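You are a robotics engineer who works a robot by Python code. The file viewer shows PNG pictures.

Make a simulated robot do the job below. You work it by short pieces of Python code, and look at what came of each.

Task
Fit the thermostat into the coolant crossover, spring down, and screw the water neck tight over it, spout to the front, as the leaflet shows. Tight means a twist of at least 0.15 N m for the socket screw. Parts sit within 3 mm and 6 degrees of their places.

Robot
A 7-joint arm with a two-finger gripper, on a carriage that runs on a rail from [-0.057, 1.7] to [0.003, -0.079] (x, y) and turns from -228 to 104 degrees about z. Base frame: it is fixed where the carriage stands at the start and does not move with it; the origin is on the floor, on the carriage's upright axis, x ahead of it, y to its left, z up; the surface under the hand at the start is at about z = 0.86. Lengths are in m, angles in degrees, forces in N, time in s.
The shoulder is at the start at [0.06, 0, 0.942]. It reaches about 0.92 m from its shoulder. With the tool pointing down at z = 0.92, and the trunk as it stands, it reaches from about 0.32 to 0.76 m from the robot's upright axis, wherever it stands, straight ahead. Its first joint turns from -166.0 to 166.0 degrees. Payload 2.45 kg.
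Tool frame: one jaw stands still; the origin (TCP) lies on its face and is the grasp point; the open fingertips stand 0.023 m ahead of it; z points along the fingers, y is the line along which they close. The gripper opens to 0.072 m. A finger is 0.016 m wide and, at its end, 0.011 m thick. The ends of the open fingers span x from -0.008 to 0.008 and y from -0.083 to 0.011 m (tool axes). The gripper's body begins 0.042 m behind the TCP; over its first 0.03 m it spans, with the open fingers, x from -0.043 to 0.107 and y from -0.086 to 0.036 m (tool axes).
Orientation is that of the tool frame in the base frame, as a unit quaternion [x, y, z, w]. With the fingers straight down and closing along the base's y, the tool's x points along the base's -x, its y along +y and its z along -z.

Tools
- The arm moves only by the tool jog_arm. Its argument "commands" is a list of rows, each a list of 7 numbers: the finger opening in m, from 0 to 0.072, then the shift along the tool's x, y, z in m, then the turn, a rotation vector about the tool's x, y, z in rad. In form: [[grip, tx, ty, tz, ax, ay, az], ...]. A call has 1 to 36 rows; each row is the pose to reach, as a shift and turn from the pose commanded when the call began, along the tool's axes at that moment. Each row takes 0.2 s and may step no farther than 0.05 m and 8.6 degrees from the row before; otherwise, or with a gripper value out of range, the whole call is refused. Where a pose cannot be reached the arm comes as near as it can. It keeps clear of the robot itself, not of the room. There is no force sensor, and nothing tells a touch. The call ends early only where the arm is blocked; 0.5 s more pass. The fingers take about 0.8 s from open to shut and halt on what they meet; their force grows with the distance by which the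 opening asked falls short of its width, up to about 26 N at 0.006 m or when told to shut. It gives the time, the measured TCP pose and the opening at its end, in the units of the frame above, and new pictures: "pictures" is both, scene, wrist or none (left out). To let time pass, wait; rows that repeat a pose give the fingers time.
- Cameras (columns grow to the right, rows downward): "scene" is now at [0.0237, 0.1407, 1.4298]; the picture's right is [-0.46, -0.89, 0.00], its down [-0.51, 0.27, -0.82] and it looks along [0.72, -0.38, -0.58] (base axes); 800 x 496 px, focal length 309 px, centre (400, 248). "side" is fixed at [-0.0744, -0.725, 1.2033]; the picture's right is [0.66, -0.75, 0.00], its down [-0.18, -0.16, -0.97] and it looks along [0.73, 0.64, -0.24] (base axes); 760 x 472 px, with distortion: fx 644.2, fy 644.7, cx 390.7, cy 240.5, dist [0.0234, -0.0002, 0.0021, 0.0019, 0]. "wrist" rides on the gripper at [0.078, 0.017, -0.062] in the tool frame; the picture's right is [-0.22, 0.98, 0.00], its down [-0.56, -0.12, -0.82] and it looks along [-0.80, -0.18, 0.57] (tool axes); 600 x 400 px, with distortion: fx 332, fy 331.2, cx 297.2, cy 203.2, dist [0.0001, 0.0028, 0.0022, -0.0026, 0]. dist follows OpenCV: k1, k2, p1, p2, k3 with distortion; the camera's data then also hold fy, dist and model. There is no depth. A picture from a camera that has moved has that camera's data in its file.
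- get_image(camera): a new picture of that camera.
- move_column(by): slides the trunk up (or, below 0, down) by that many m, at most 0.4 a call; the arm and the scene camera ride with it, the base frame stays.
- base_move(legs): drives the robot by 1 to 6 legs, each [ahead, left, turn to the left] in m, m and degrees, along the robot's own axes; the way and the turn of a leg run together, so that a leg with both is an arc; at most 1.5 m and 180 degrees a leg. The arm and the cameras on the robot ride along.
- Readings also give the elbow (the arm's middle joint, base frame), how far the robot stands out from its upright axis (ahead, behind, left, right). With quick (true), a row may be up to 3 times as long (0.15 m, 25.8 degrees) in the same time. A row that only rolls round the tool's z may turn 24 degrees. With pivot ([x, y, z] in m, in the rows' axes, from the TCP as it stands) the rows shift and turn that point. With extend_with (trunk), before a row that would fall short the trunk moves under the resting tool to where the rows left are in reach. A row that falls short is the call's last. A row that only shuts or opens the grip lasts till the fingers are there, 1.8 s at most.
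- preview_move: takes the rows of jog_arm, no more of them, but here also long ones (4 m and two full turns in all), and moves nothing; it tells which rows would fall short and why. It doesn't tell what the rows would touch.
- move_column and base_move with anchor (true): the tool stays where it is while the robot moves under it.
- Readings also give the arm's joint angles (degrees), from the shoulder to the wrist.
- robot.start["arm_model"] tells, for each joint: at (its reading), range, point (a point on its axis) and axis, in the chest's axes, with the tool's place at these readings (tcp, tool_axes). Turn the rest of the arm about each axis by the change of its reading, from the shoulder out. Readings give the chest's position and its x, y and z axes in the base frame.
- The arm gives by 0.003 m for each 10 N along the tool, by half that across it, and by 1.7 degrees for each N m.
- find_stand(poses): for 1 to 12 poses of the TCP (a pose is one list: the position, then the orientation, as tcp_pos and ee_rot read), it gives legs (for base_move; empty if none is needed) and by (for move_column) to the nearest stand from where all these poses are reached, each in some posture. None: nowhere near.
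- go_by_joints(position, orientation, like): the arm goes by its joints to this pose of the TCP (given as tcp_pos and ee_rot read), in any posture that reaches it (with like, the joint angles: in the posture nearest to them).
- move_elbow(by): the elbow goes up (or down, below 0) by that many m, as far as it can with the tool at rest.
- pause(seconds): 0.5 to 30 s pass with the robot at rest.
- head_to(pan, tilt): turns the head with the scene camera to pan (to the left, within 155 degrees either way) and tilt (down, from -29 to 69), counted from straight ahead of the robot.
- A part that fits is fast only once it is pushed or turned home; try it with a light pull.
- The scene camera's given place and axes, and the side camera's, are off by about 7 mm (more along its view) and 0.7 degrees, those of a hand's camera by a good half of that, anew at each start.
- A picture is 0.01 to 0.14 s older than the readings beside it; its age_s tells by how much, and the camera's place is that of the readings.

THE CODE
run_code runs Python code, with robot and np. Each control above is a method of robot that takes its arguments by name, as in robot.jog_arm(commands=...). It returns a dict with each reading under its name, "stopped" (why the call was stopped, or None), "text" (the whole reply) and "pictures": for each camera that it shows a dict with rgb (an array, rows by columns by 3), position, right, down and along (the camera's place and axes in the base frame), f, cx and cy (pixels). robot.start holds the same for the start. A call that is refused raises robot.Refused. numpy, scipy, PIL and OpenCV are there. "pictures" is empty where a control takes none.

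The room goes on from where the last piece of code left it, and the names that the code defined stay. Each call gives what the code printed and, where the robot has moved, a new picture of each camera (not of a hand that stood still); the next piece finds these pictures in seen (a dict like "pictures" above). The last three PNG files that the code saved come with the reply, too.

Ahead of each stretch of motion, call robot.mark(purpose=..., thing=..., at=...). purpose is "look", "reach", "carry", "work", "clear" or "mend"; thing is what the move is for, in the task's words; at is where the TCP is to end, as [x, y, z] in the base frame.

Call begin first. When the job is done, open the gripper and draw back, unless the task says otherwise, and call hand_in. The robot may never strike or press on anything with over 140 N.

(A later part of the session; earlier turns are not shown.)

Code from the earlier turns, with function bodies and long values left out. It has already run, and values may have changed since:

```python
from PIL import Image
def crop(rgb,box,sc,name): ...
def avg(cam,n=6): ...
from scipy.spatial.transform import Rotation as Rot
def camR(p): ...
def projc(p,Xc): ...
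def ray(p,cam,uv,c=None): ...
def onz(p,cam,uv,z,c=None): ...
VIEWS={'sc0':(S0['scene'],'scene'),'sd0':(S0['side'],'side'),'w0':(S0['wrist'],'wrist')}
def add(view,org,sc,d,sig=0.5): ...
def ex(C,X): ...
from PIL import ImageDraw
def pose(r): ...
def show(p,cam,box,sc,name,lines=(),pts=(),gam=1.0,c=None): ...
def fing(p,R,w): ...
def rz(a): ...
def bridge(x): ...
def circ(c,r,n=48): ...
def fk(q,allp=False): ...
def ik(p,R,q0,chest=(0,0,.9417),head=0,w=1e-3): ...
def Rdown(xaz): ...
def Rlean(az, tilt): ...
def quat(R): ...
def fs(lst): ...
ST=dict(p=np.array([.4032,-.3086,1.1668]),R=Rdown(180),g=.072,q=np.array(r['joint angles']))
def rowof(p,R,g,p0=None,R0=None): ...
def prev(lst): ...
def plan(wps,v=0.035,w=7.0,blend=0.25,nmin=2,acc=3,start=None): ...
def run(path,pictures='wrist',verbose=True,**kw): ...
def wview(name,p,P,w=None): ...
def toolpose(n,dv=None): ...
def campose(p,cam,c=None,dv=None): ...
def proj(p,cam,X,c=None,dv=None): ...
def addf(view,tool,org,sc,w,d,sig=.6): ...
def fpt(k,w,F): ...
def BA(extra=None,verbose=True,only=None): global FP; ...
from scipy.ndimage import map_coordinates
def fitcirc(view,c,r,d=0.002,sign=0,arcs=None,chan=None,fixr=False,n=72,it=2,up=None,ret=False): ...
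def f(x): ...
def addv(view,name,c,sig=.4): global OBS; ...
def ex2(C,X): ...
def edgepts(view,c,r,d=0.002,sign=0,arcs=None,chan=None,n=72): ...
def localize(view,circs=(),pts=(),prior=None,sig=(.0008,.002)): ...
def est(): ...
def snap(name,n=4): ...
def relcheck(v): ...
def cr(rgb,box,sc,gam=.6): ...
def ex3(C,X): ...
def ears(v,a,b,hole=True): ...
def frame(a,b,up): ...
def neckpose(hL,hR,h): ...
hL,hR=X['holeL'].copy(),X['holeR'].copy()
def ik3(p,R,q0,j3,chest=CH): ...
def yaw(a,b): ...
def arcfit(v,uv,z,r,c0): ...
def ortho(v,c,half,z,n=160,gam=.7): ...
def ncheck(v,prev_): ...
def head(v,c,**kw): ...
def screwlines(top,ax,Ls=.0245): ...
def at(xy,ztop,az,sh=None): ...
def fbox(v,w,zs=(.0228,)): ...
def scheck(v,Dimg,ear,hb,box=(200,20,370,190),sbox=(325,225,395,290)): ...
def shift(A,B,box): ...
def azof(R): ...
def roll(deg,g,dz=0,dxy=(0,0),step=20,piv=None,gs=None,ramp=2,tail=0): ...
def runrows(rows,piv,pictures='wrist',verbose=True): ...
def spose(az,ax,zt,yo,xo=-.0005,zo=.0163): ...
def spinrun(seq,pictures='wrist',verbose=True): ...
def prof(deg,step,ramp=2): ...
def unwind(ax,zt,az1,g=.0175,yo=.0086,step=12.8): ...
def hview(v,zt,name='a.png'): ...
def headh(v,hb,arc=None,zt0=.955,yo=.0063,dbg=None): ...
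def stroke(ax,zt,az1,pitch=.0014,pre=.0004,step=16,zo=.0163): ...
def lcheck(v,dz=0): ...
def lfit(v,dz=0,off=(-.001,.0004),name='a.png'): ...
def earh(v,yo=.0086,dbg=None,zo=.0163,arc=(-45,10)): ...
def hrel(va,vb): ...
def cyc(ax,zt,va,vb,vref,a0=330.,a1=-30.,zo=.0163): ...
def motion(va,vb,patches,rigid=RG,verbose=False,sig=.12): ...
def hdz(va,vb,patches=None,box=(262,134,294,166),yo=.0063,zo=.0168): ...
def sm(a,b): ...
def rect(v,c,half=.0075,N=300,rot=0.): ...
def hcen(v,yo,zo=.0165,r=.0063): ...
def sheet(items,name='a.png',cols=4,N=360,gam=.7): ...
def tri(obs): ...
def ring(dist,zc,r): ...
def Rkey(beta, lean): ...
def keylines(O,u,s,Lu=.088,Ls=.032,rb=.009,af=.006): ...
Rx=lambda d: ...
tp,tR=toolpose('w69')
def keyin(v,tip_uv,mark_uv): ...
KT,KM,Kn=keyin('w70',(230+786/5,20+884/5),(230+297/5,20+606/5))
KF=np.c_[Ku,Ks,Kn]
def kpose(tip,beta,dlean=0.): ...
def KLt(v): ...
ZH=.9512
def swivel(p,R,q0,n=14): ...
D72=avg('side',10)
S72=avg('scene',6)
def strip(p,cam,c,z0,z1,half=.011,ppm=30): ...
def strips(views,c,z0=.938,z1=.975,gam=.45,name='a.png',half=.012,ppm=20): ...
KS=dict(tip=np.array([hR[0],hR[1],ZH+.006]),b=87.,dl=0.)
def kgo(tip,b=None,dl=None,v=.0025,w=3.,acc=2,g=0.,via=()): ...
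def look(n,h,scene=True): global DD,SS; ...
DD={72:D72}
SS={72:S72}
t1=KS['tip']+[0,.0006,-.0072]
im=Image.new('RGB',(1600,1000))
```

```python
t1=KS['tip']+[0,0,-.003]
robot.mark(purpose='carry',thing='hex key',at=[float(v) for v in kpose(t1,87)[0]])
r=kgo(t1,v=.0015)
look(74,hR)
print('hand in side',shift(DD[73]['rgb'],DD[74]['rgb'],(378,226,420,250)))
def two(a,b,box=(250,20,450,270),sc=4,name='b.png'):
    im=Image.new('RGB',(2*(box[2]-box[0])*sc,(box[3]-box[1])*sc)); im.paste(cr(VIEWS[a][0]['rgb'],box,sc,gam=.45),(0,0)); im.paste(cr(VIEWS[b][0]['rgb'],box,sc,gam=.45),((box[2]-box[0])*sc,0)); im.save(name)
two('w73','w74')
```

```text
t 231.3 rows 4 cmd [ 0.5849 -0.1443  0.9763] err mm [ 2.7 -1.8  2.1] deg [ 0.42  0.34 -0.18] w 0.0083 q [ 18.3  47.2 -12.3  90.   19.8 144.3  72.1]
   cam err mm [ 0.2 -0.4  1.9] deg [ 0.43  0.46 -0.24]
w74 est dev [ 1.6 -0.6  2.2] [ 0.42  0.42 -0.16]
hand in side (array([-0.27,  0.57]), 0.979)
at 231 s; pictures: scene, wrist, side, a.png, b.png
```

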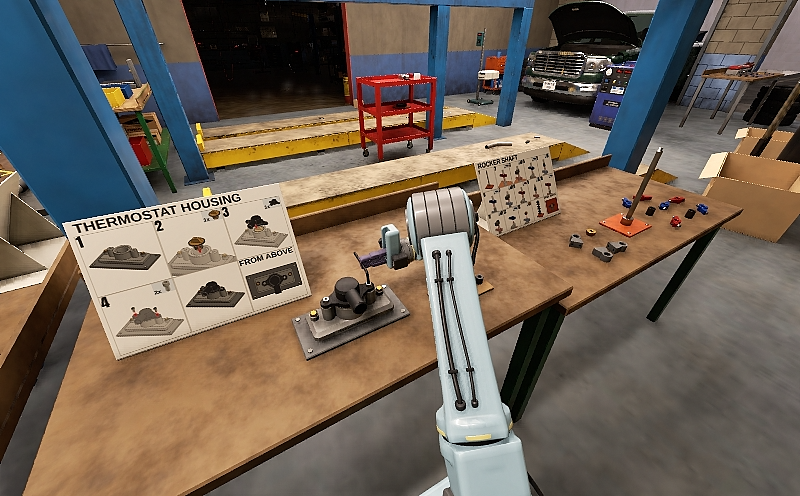

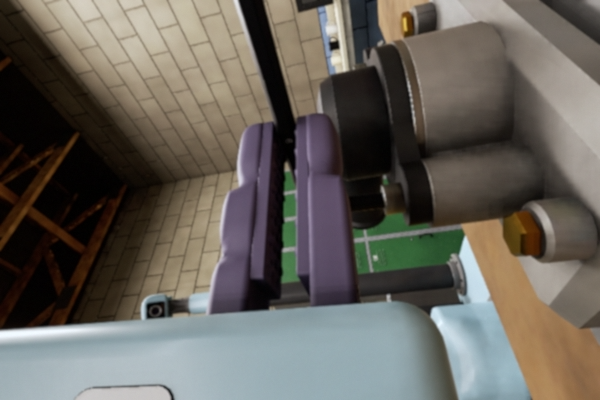

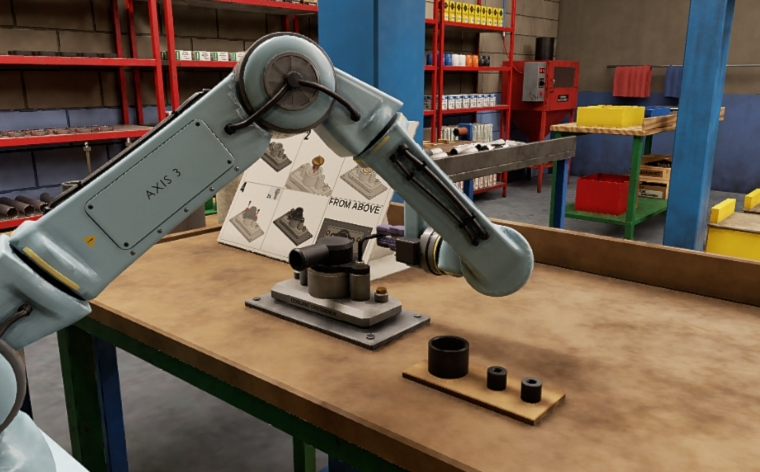

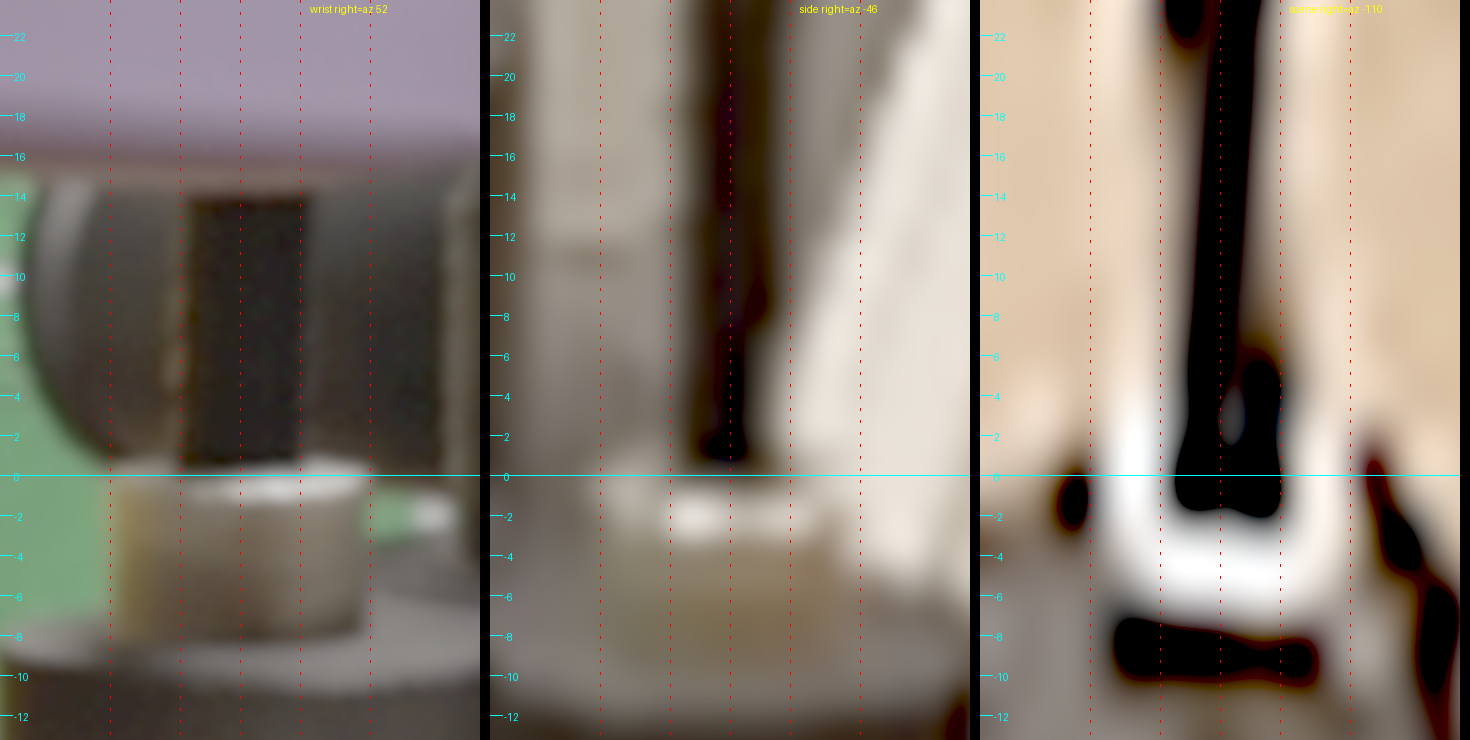

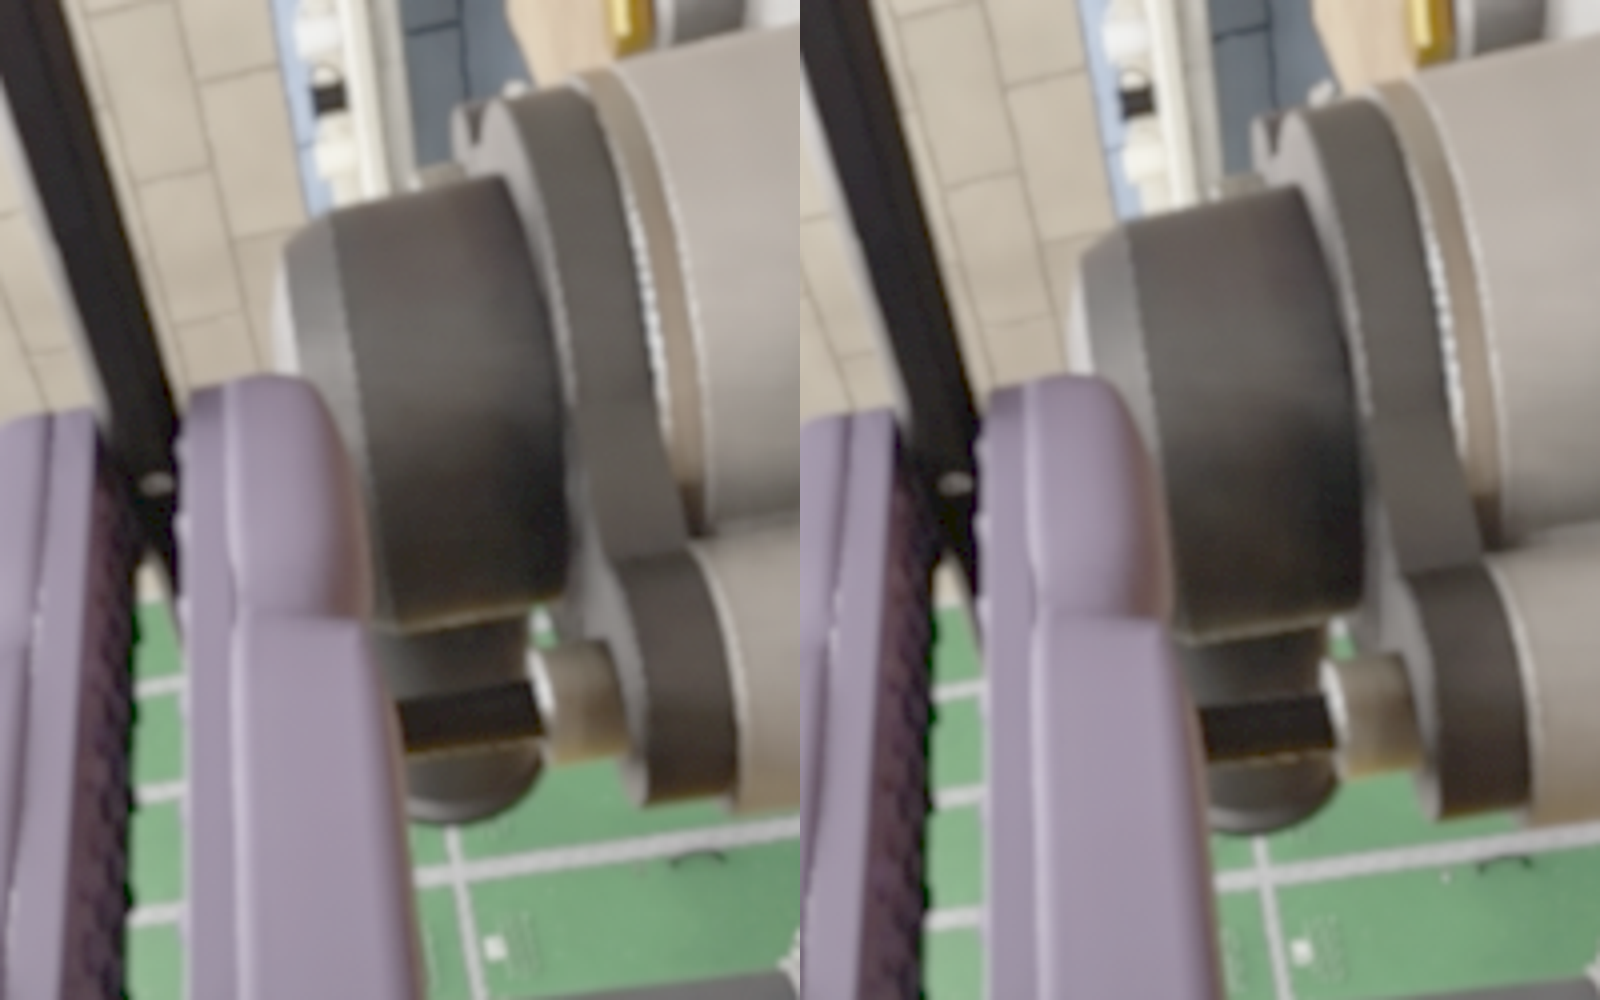

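```python
t1=KS['tip']+[0,0,.0014]
bs=[88,90.5,93,95,95,93,91,89,87,85,83,81,79.5,79]
path=[kpose(t1,b)+(0.,) for b in bs]
robot.mark(purpose='work',thing='hex key',at=[float(v) for v in path[-1][0]])
r=run(path); KS.update(tip=t1,b=79.)
look(75,hR)
two('w73','w75')
```

```text
t 234.4 rows 14 cmd [ 0.5814 -0.1497  0.9777] err mm [ 0.  -0.9 -0.9] deg [ 0.3  -0.22  0.12] w 0.0071 q [ 17.9  44.8 -14.7  96.2  29.7 137.2  74.8]
   cam err mm [ 0.2 -0.4  1. ] deg [ 0.18 -0.25 -0.01]
w75 est dev [ 0.1 -0.5 -0.3] [ 0.23 -0.2   0.08]
at 234 s; pictures: scene, wrist, side, a.png, b.png
```

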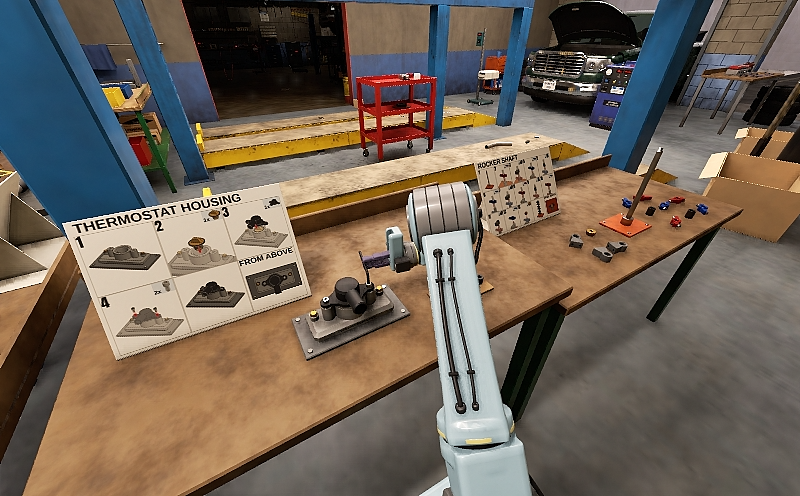

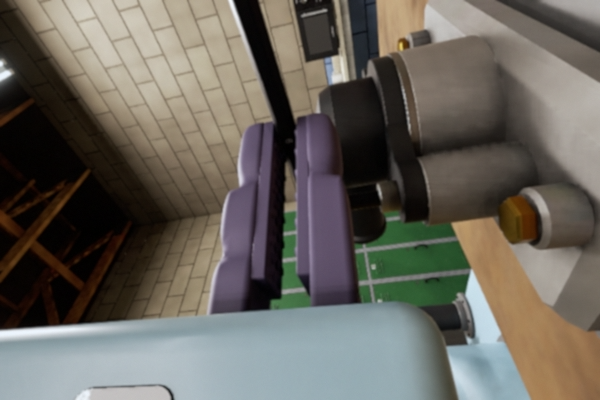

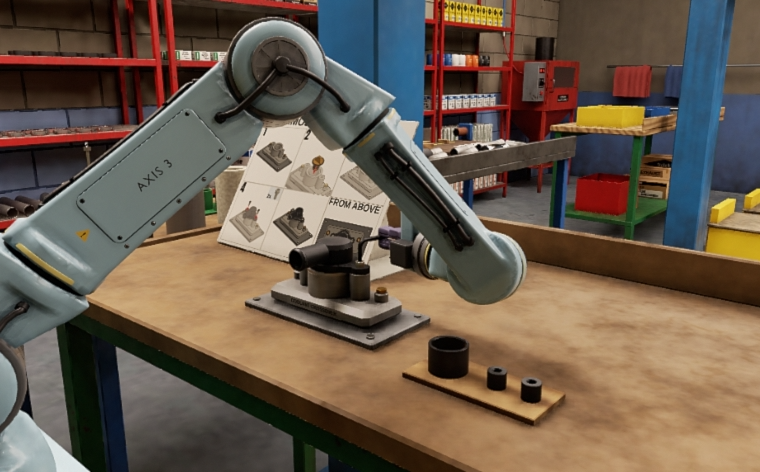

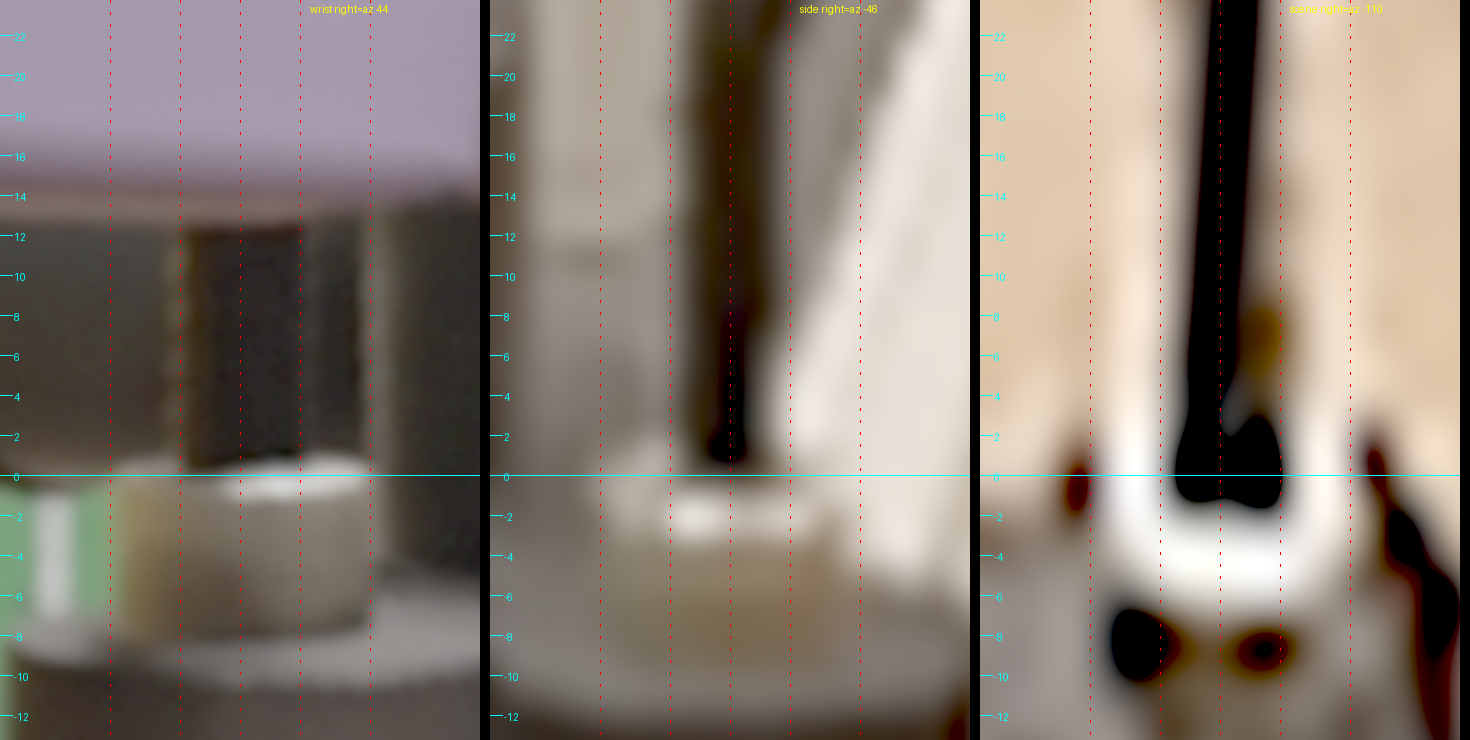

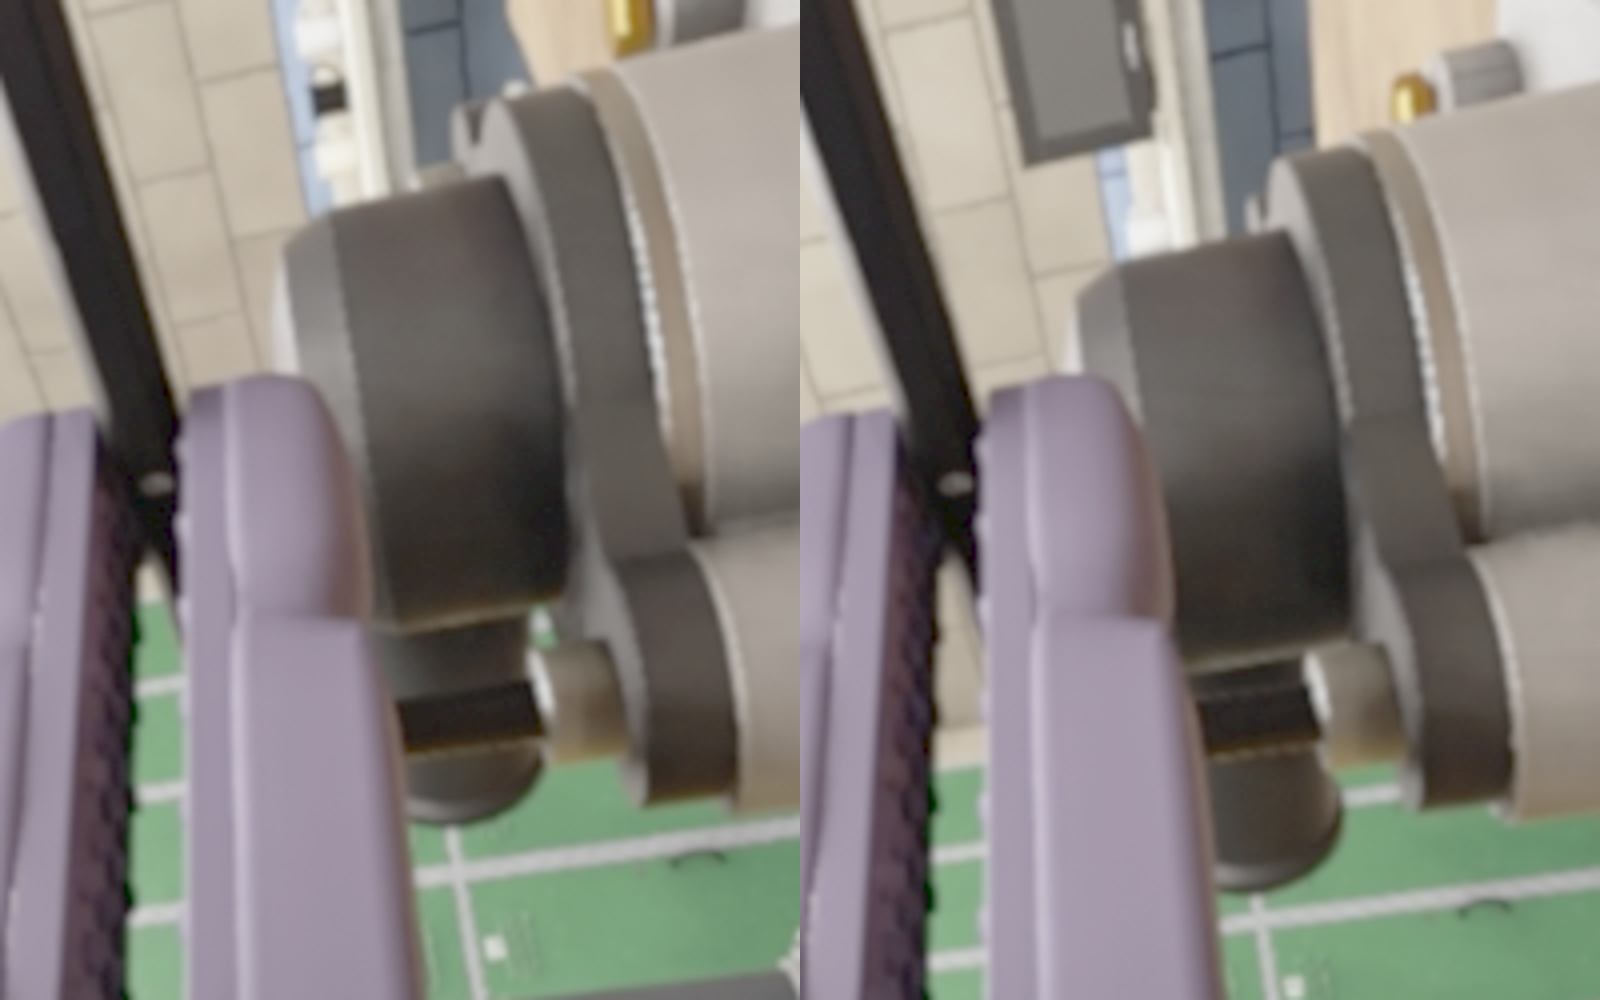

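```python
t0=KS['tip'].copy(); t1=t0+[0,0,-.0016]
path=[kpose((t0+t1)/2,79)+(0.,),kpose(t1,78.5)+(0.,)]+[kpose(t1,b)+(0.,) for b in (76.5,73.5,70.5,68,67)]
robot.mark(purpose='work',thing='socket screw',at=[float(v) for v in path[-1][0]])
r=run(path); KS.update(tip=t1,b=67.)
look(76,hR)
two('w75','w76')
```

```text
t 236.0 rows 7 cmd [ 0.5748 -0.1567  0.9761] err mm [ 0.8 -0.2  0.9] deg [ 0.22  0.05 -0.03] w 0.0071 q [ 13.6  42.2 -22.3 105.2  42.6 132.6  75.3]
   cam err mm [0.4 1.1 2. ] deg [ 0.24 -0.01 -0.09]
w76 est dev [0.9 0.7 1. ] [ 0.25  0.01 -0.03]
at 236 s; pictures: scene, wrist, side, a.png, b.png
```

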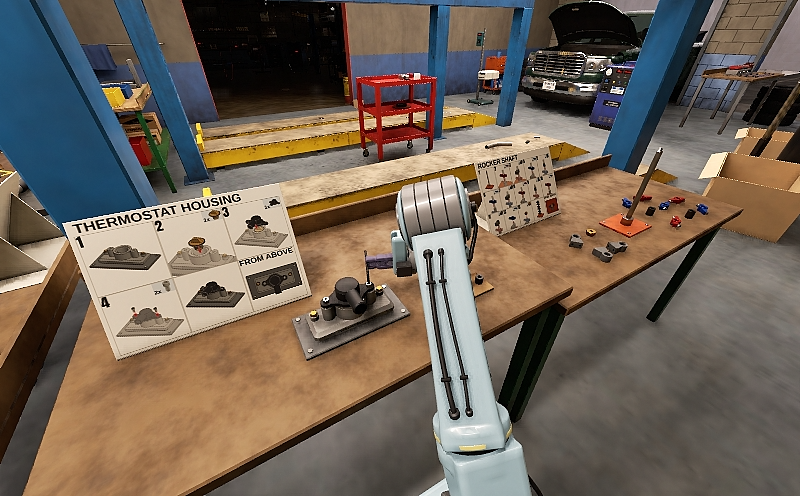

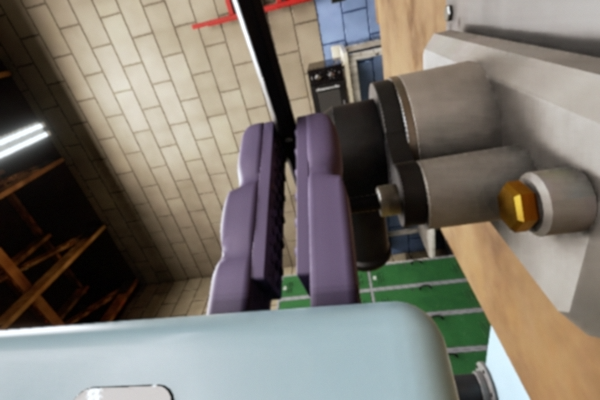

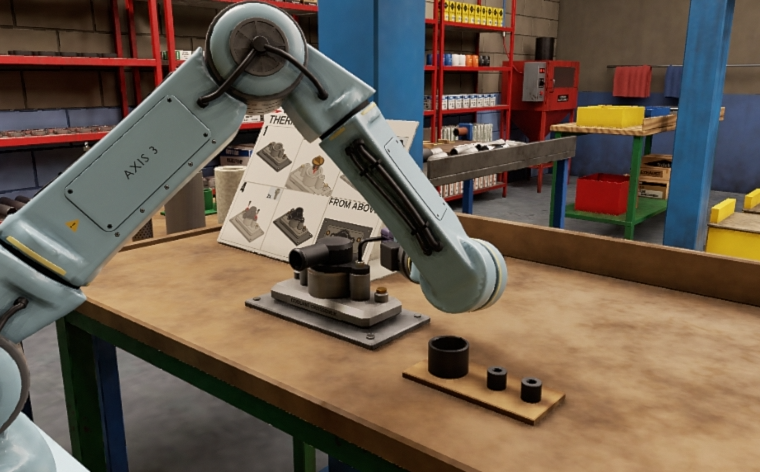

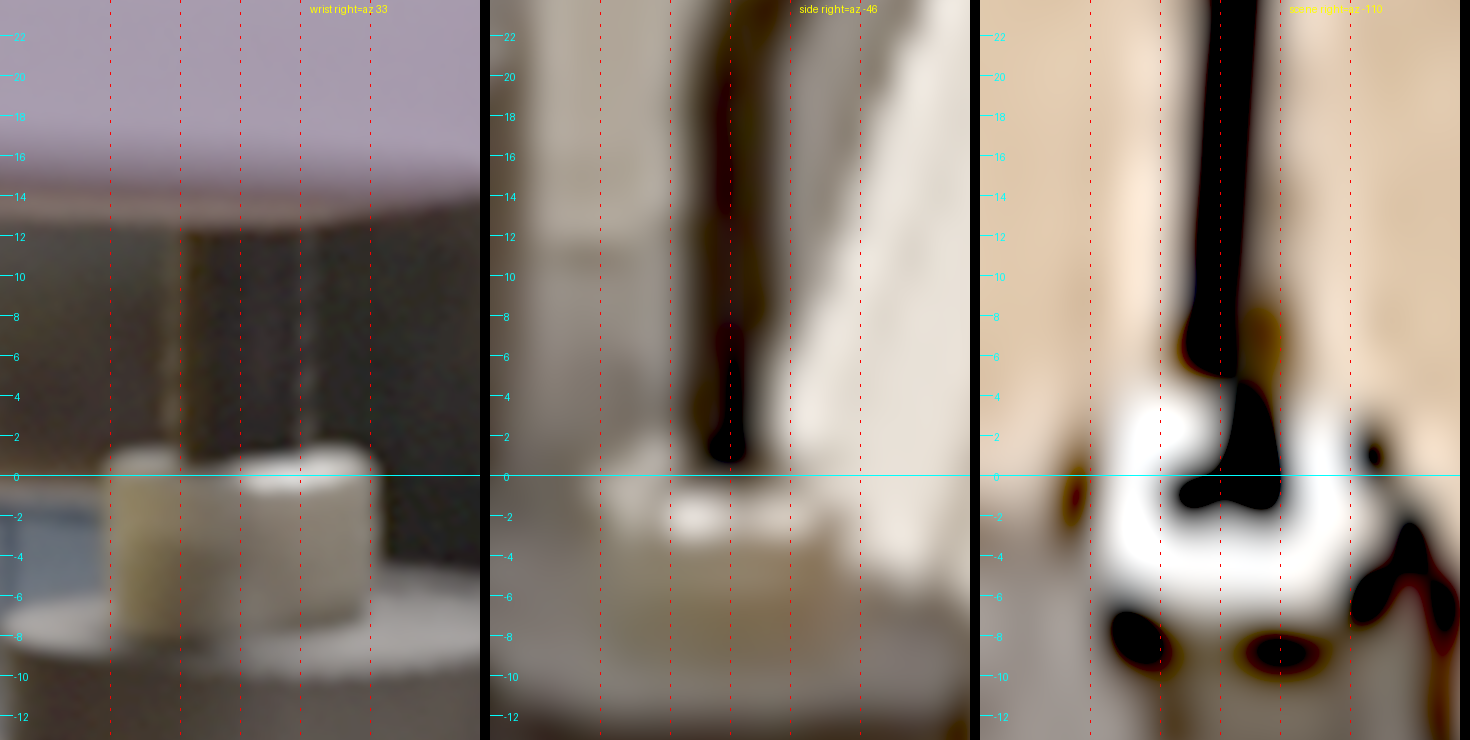

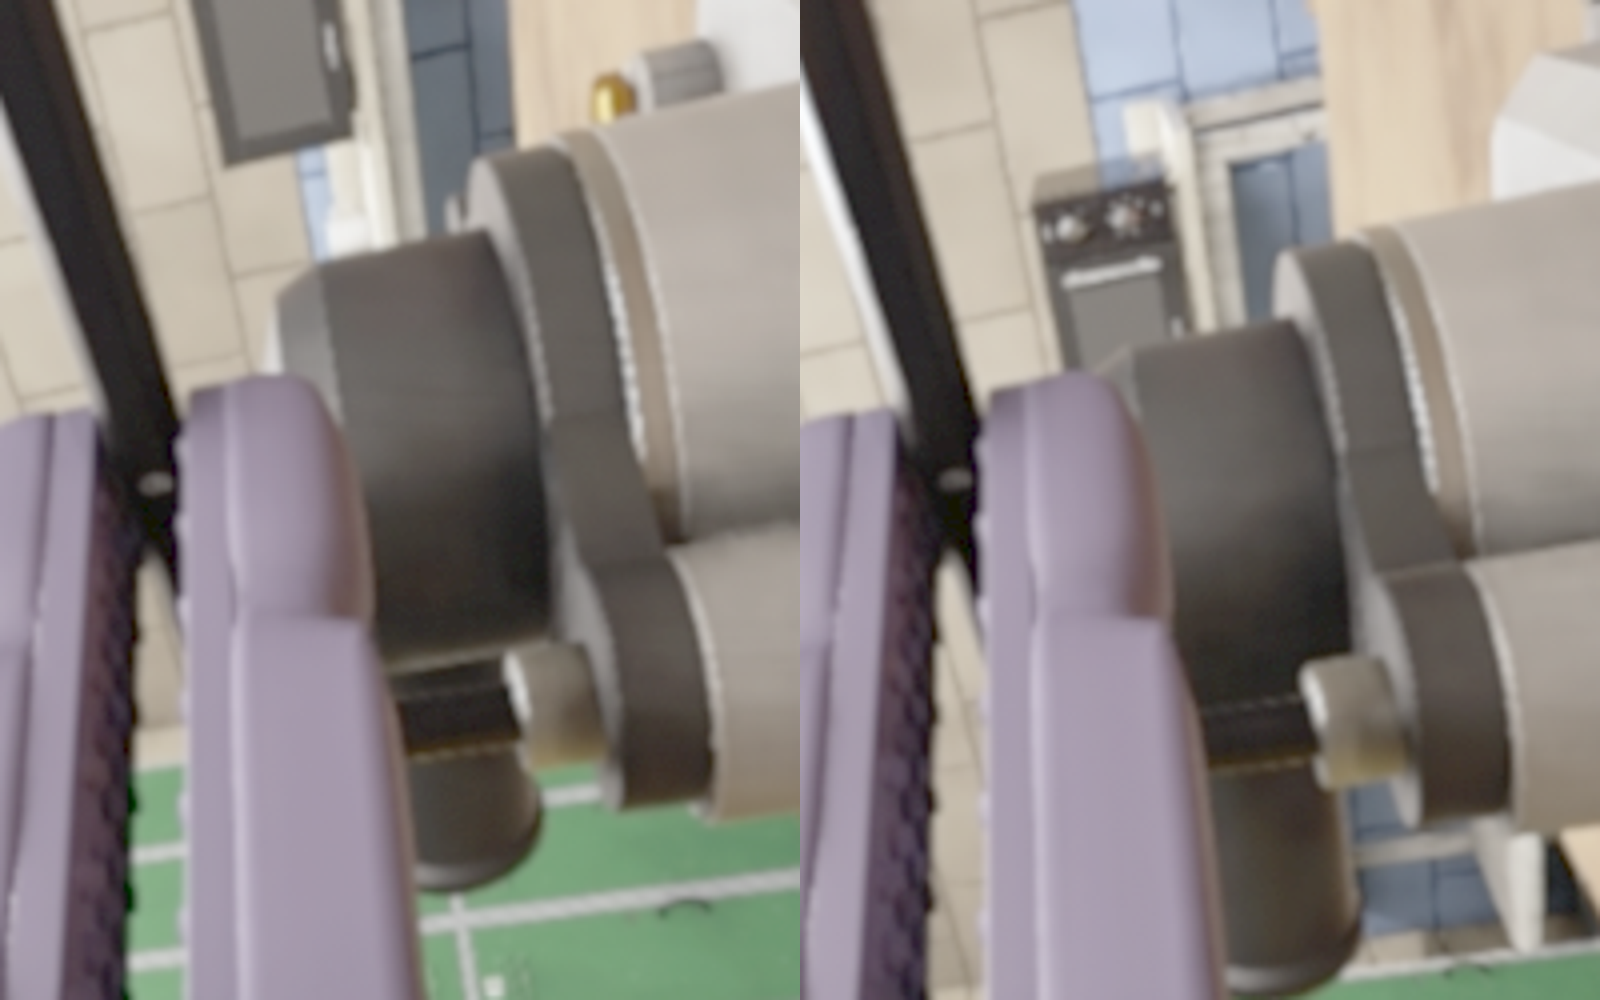

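```python
t1=KS['tip']+[0,0,.0003]
path=[kpose(t1,b)+(0.,) for b in (65.5,64.)]
robot.mark(purpose='work',thing='socket screw',at=[float(v) for v in path[-1][0]])
r=run(path); KS.update(tip=t1,b=64.)
look(77,hR)
two('w76','w77')
A,B=VIEWS['w76'][0]['rgb'],VIEWS['w77'][0]['rgb']
print('head',shift(A,B,(374,180,404,222)),'mark',shift(A,B,(283,132,296,148)))
```

```text
t 236.7 rows 2 cmd [ 0.5729 -0.1582  0.9764] err mm [ 1.1 -0.1 -0.2] deg [0.32 0.14 0.16] w 0.0071 q [ 12.8  41.7 -23.8 107.2  45.4 131.7  75.5]
   cam err mm [1.2 1.4 1. ] deg [0.38 0.06 0.06]
w77 est dev [1.2 0.4 0.2] [0.38 0.12 0.13]
head (array([0.25, 0.71]), 0.986) mark (array([ 0.05, -0.49]), 0.997)
at 237 s; pictures: scene, wrist, side, a.png, b.png
```

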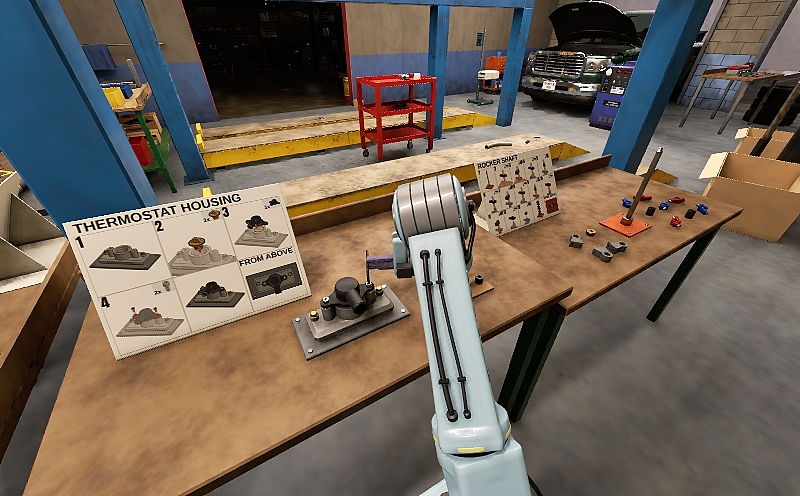

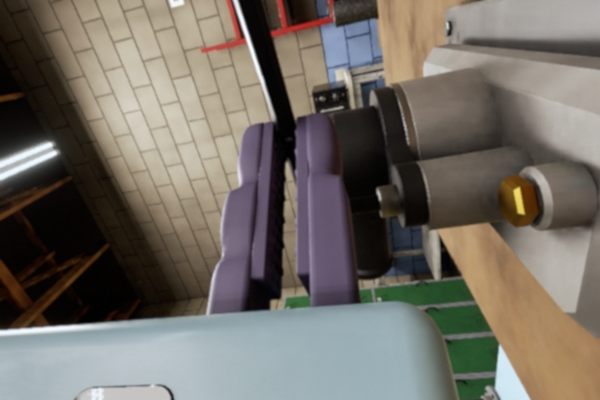

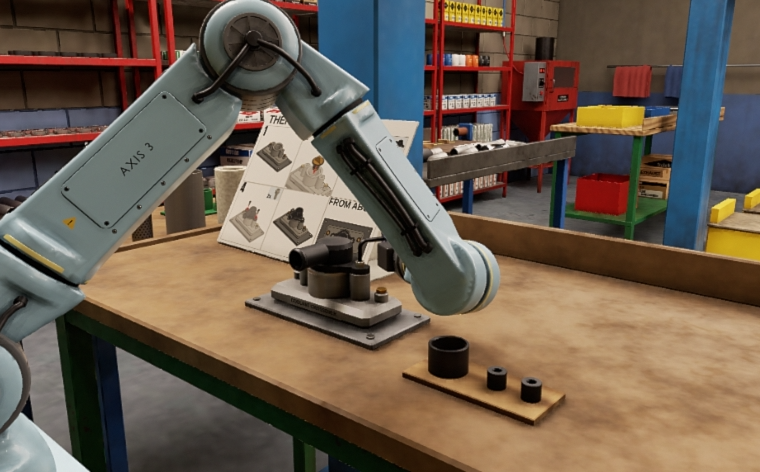

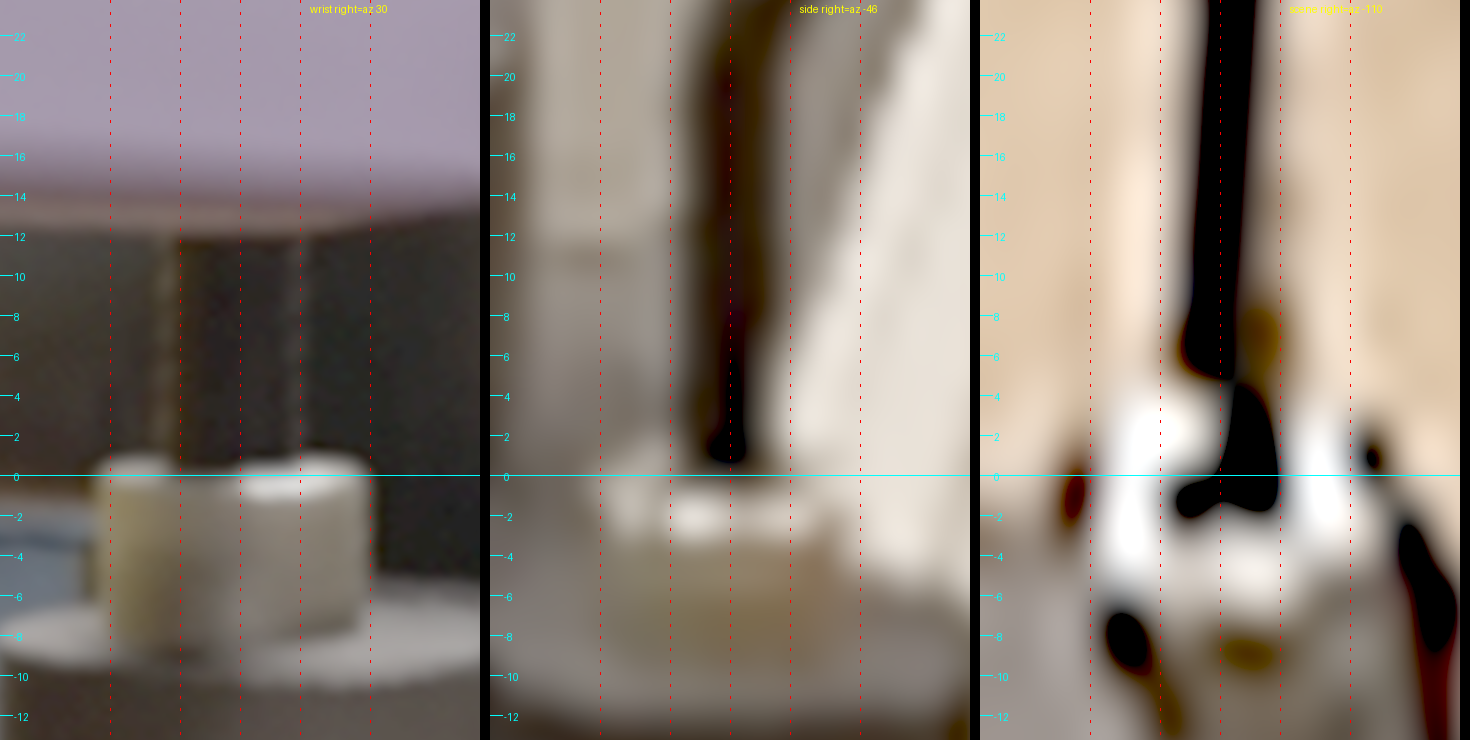

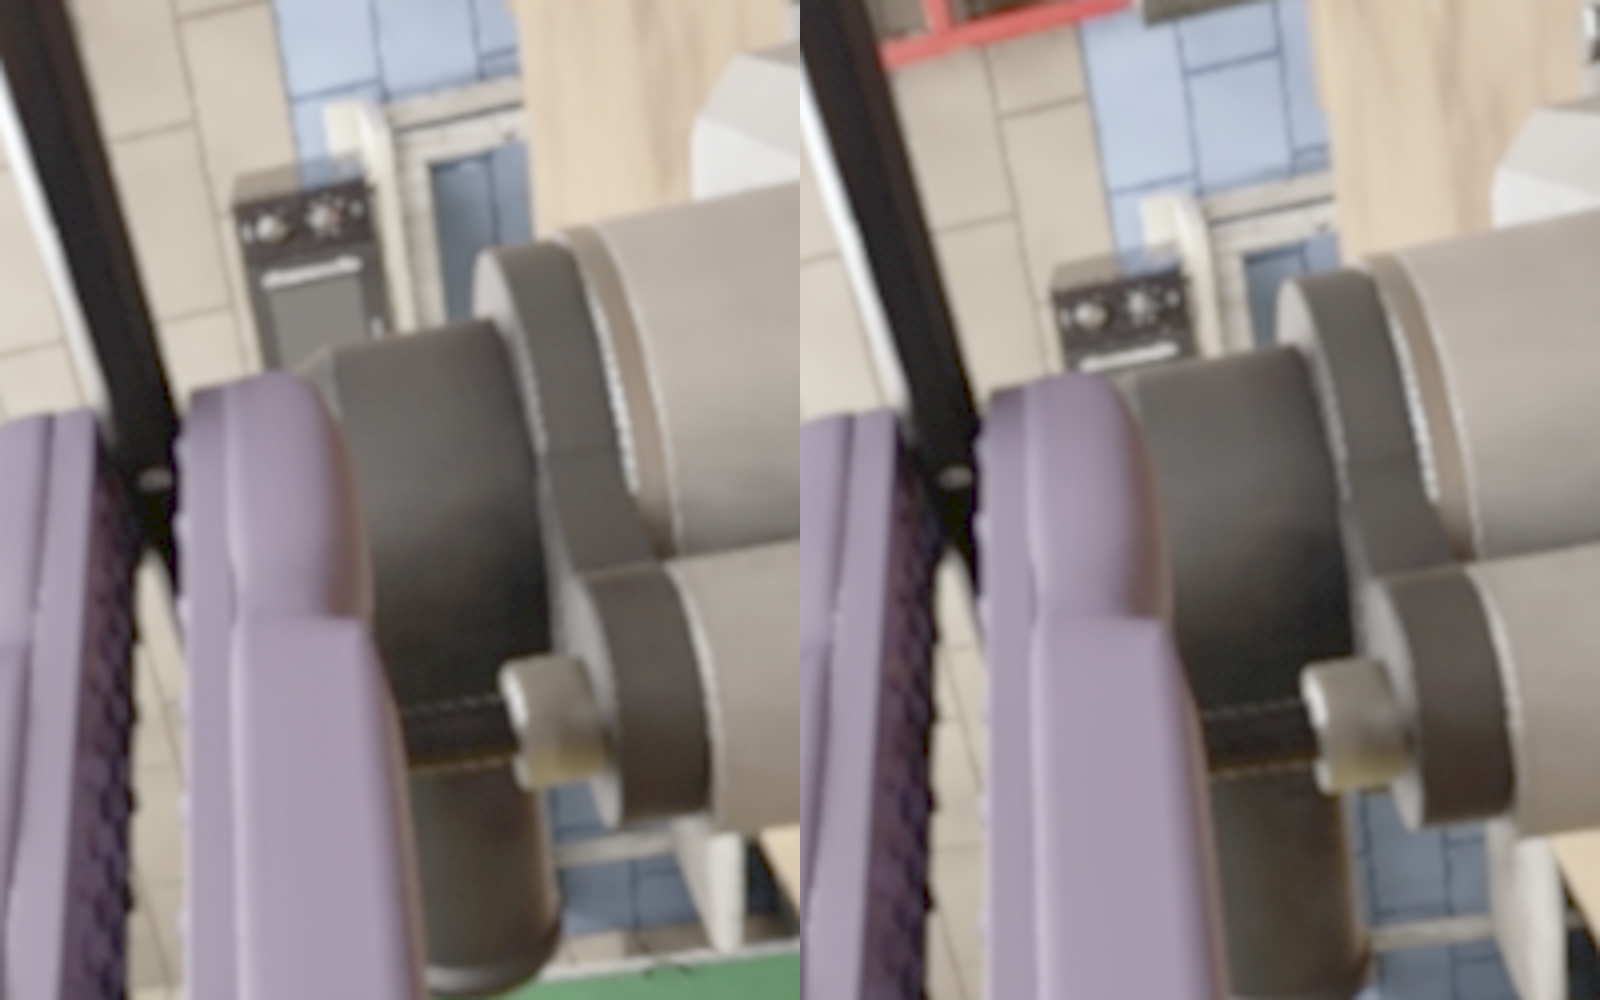

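```python
tp,tR=toolpose('w77'); hc=np.r_[hR[:2],ZH]; _,e_,_,_=strip(*VIEWS['w77'],hc,.94,.95)
off=(hc+e_*(-.00033)-(tp+tR@KT))@e_; print('tip off model along e',off, 'e in tool',tR.T@e_)
dn=off/(tR.T@e_)[2]; slip=.0004; ang=np.degrees((slip-dn)/.0412); print('dn',dn,'pivot',ang)
KT0,KF0=KT.copy(),KF.copy()
def setkey(ang,slip,roll=0.):
    global KT,KF
    Q=Rot.from_euler('y',-ang,degrees=True).as_matrix()@Rx(roll); g0=np.array([0,KM[1],KM[2]])
    KT=g0+[0,0,slip]+Q@(KT0-g0); KF=Q@KF0
setkey(ang,slip); print(KT0,KT)
n_=ST['R']@KF[:,2]; bk=np.degrees(np.arctan2(n_[1],n_[0])); print('key beta',bk)
t0=KS['tip']+[0,0,.0005]; t1=t0+[0,0,.012]
pa,Ra=kpose(t0,bk+.3); print('unload shift',(pa-ST['p'])*1e3)
path=[(pa,Ra,0.)]+plan([kpose(t1,bk+.3)+(0.,)],v=.003,acc=3,start=(pa,Ra,0.))
robot.mark(purpose='carry',thing='hex key',at=[float(v) for v in path[-1][0]])
r=run(path); KS.update(tip=t1,b=bk+.3)
look(78,hR)
two('w72','w78')
```

```text
tip off model along e -0.0018197918731571686 e in tool [ 0.5627 -0.0266  0.8262]
dn -0.002202601590561909 pivot 3.619371041097876
[-0.0412  0.0285  0.0214] [-0.0412  0.0285  0.0192]
key beta 67.6172719597922
unload shift [1.0752 2.1662 0.5122]
t 238.5 rows 8 cmd [ 0.574  -0.156   0.9889] err mm [ 0.3  0.4 -0.4] deg [-0.1   0.03  0.04] w 0.0071 q [ 11.9  40.3 -24.7 107.2  45.6 131.3  76.8]
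   cam err mm [-0.2 -1.3  0.4] deg [-0.18  0.13  0.02]
w78 est dev [ 0.  -0.1 -0.6] [-0.13  0.08  0.01]
at 239 s; pictures: scene, wrist, side, a.png, b.png
```

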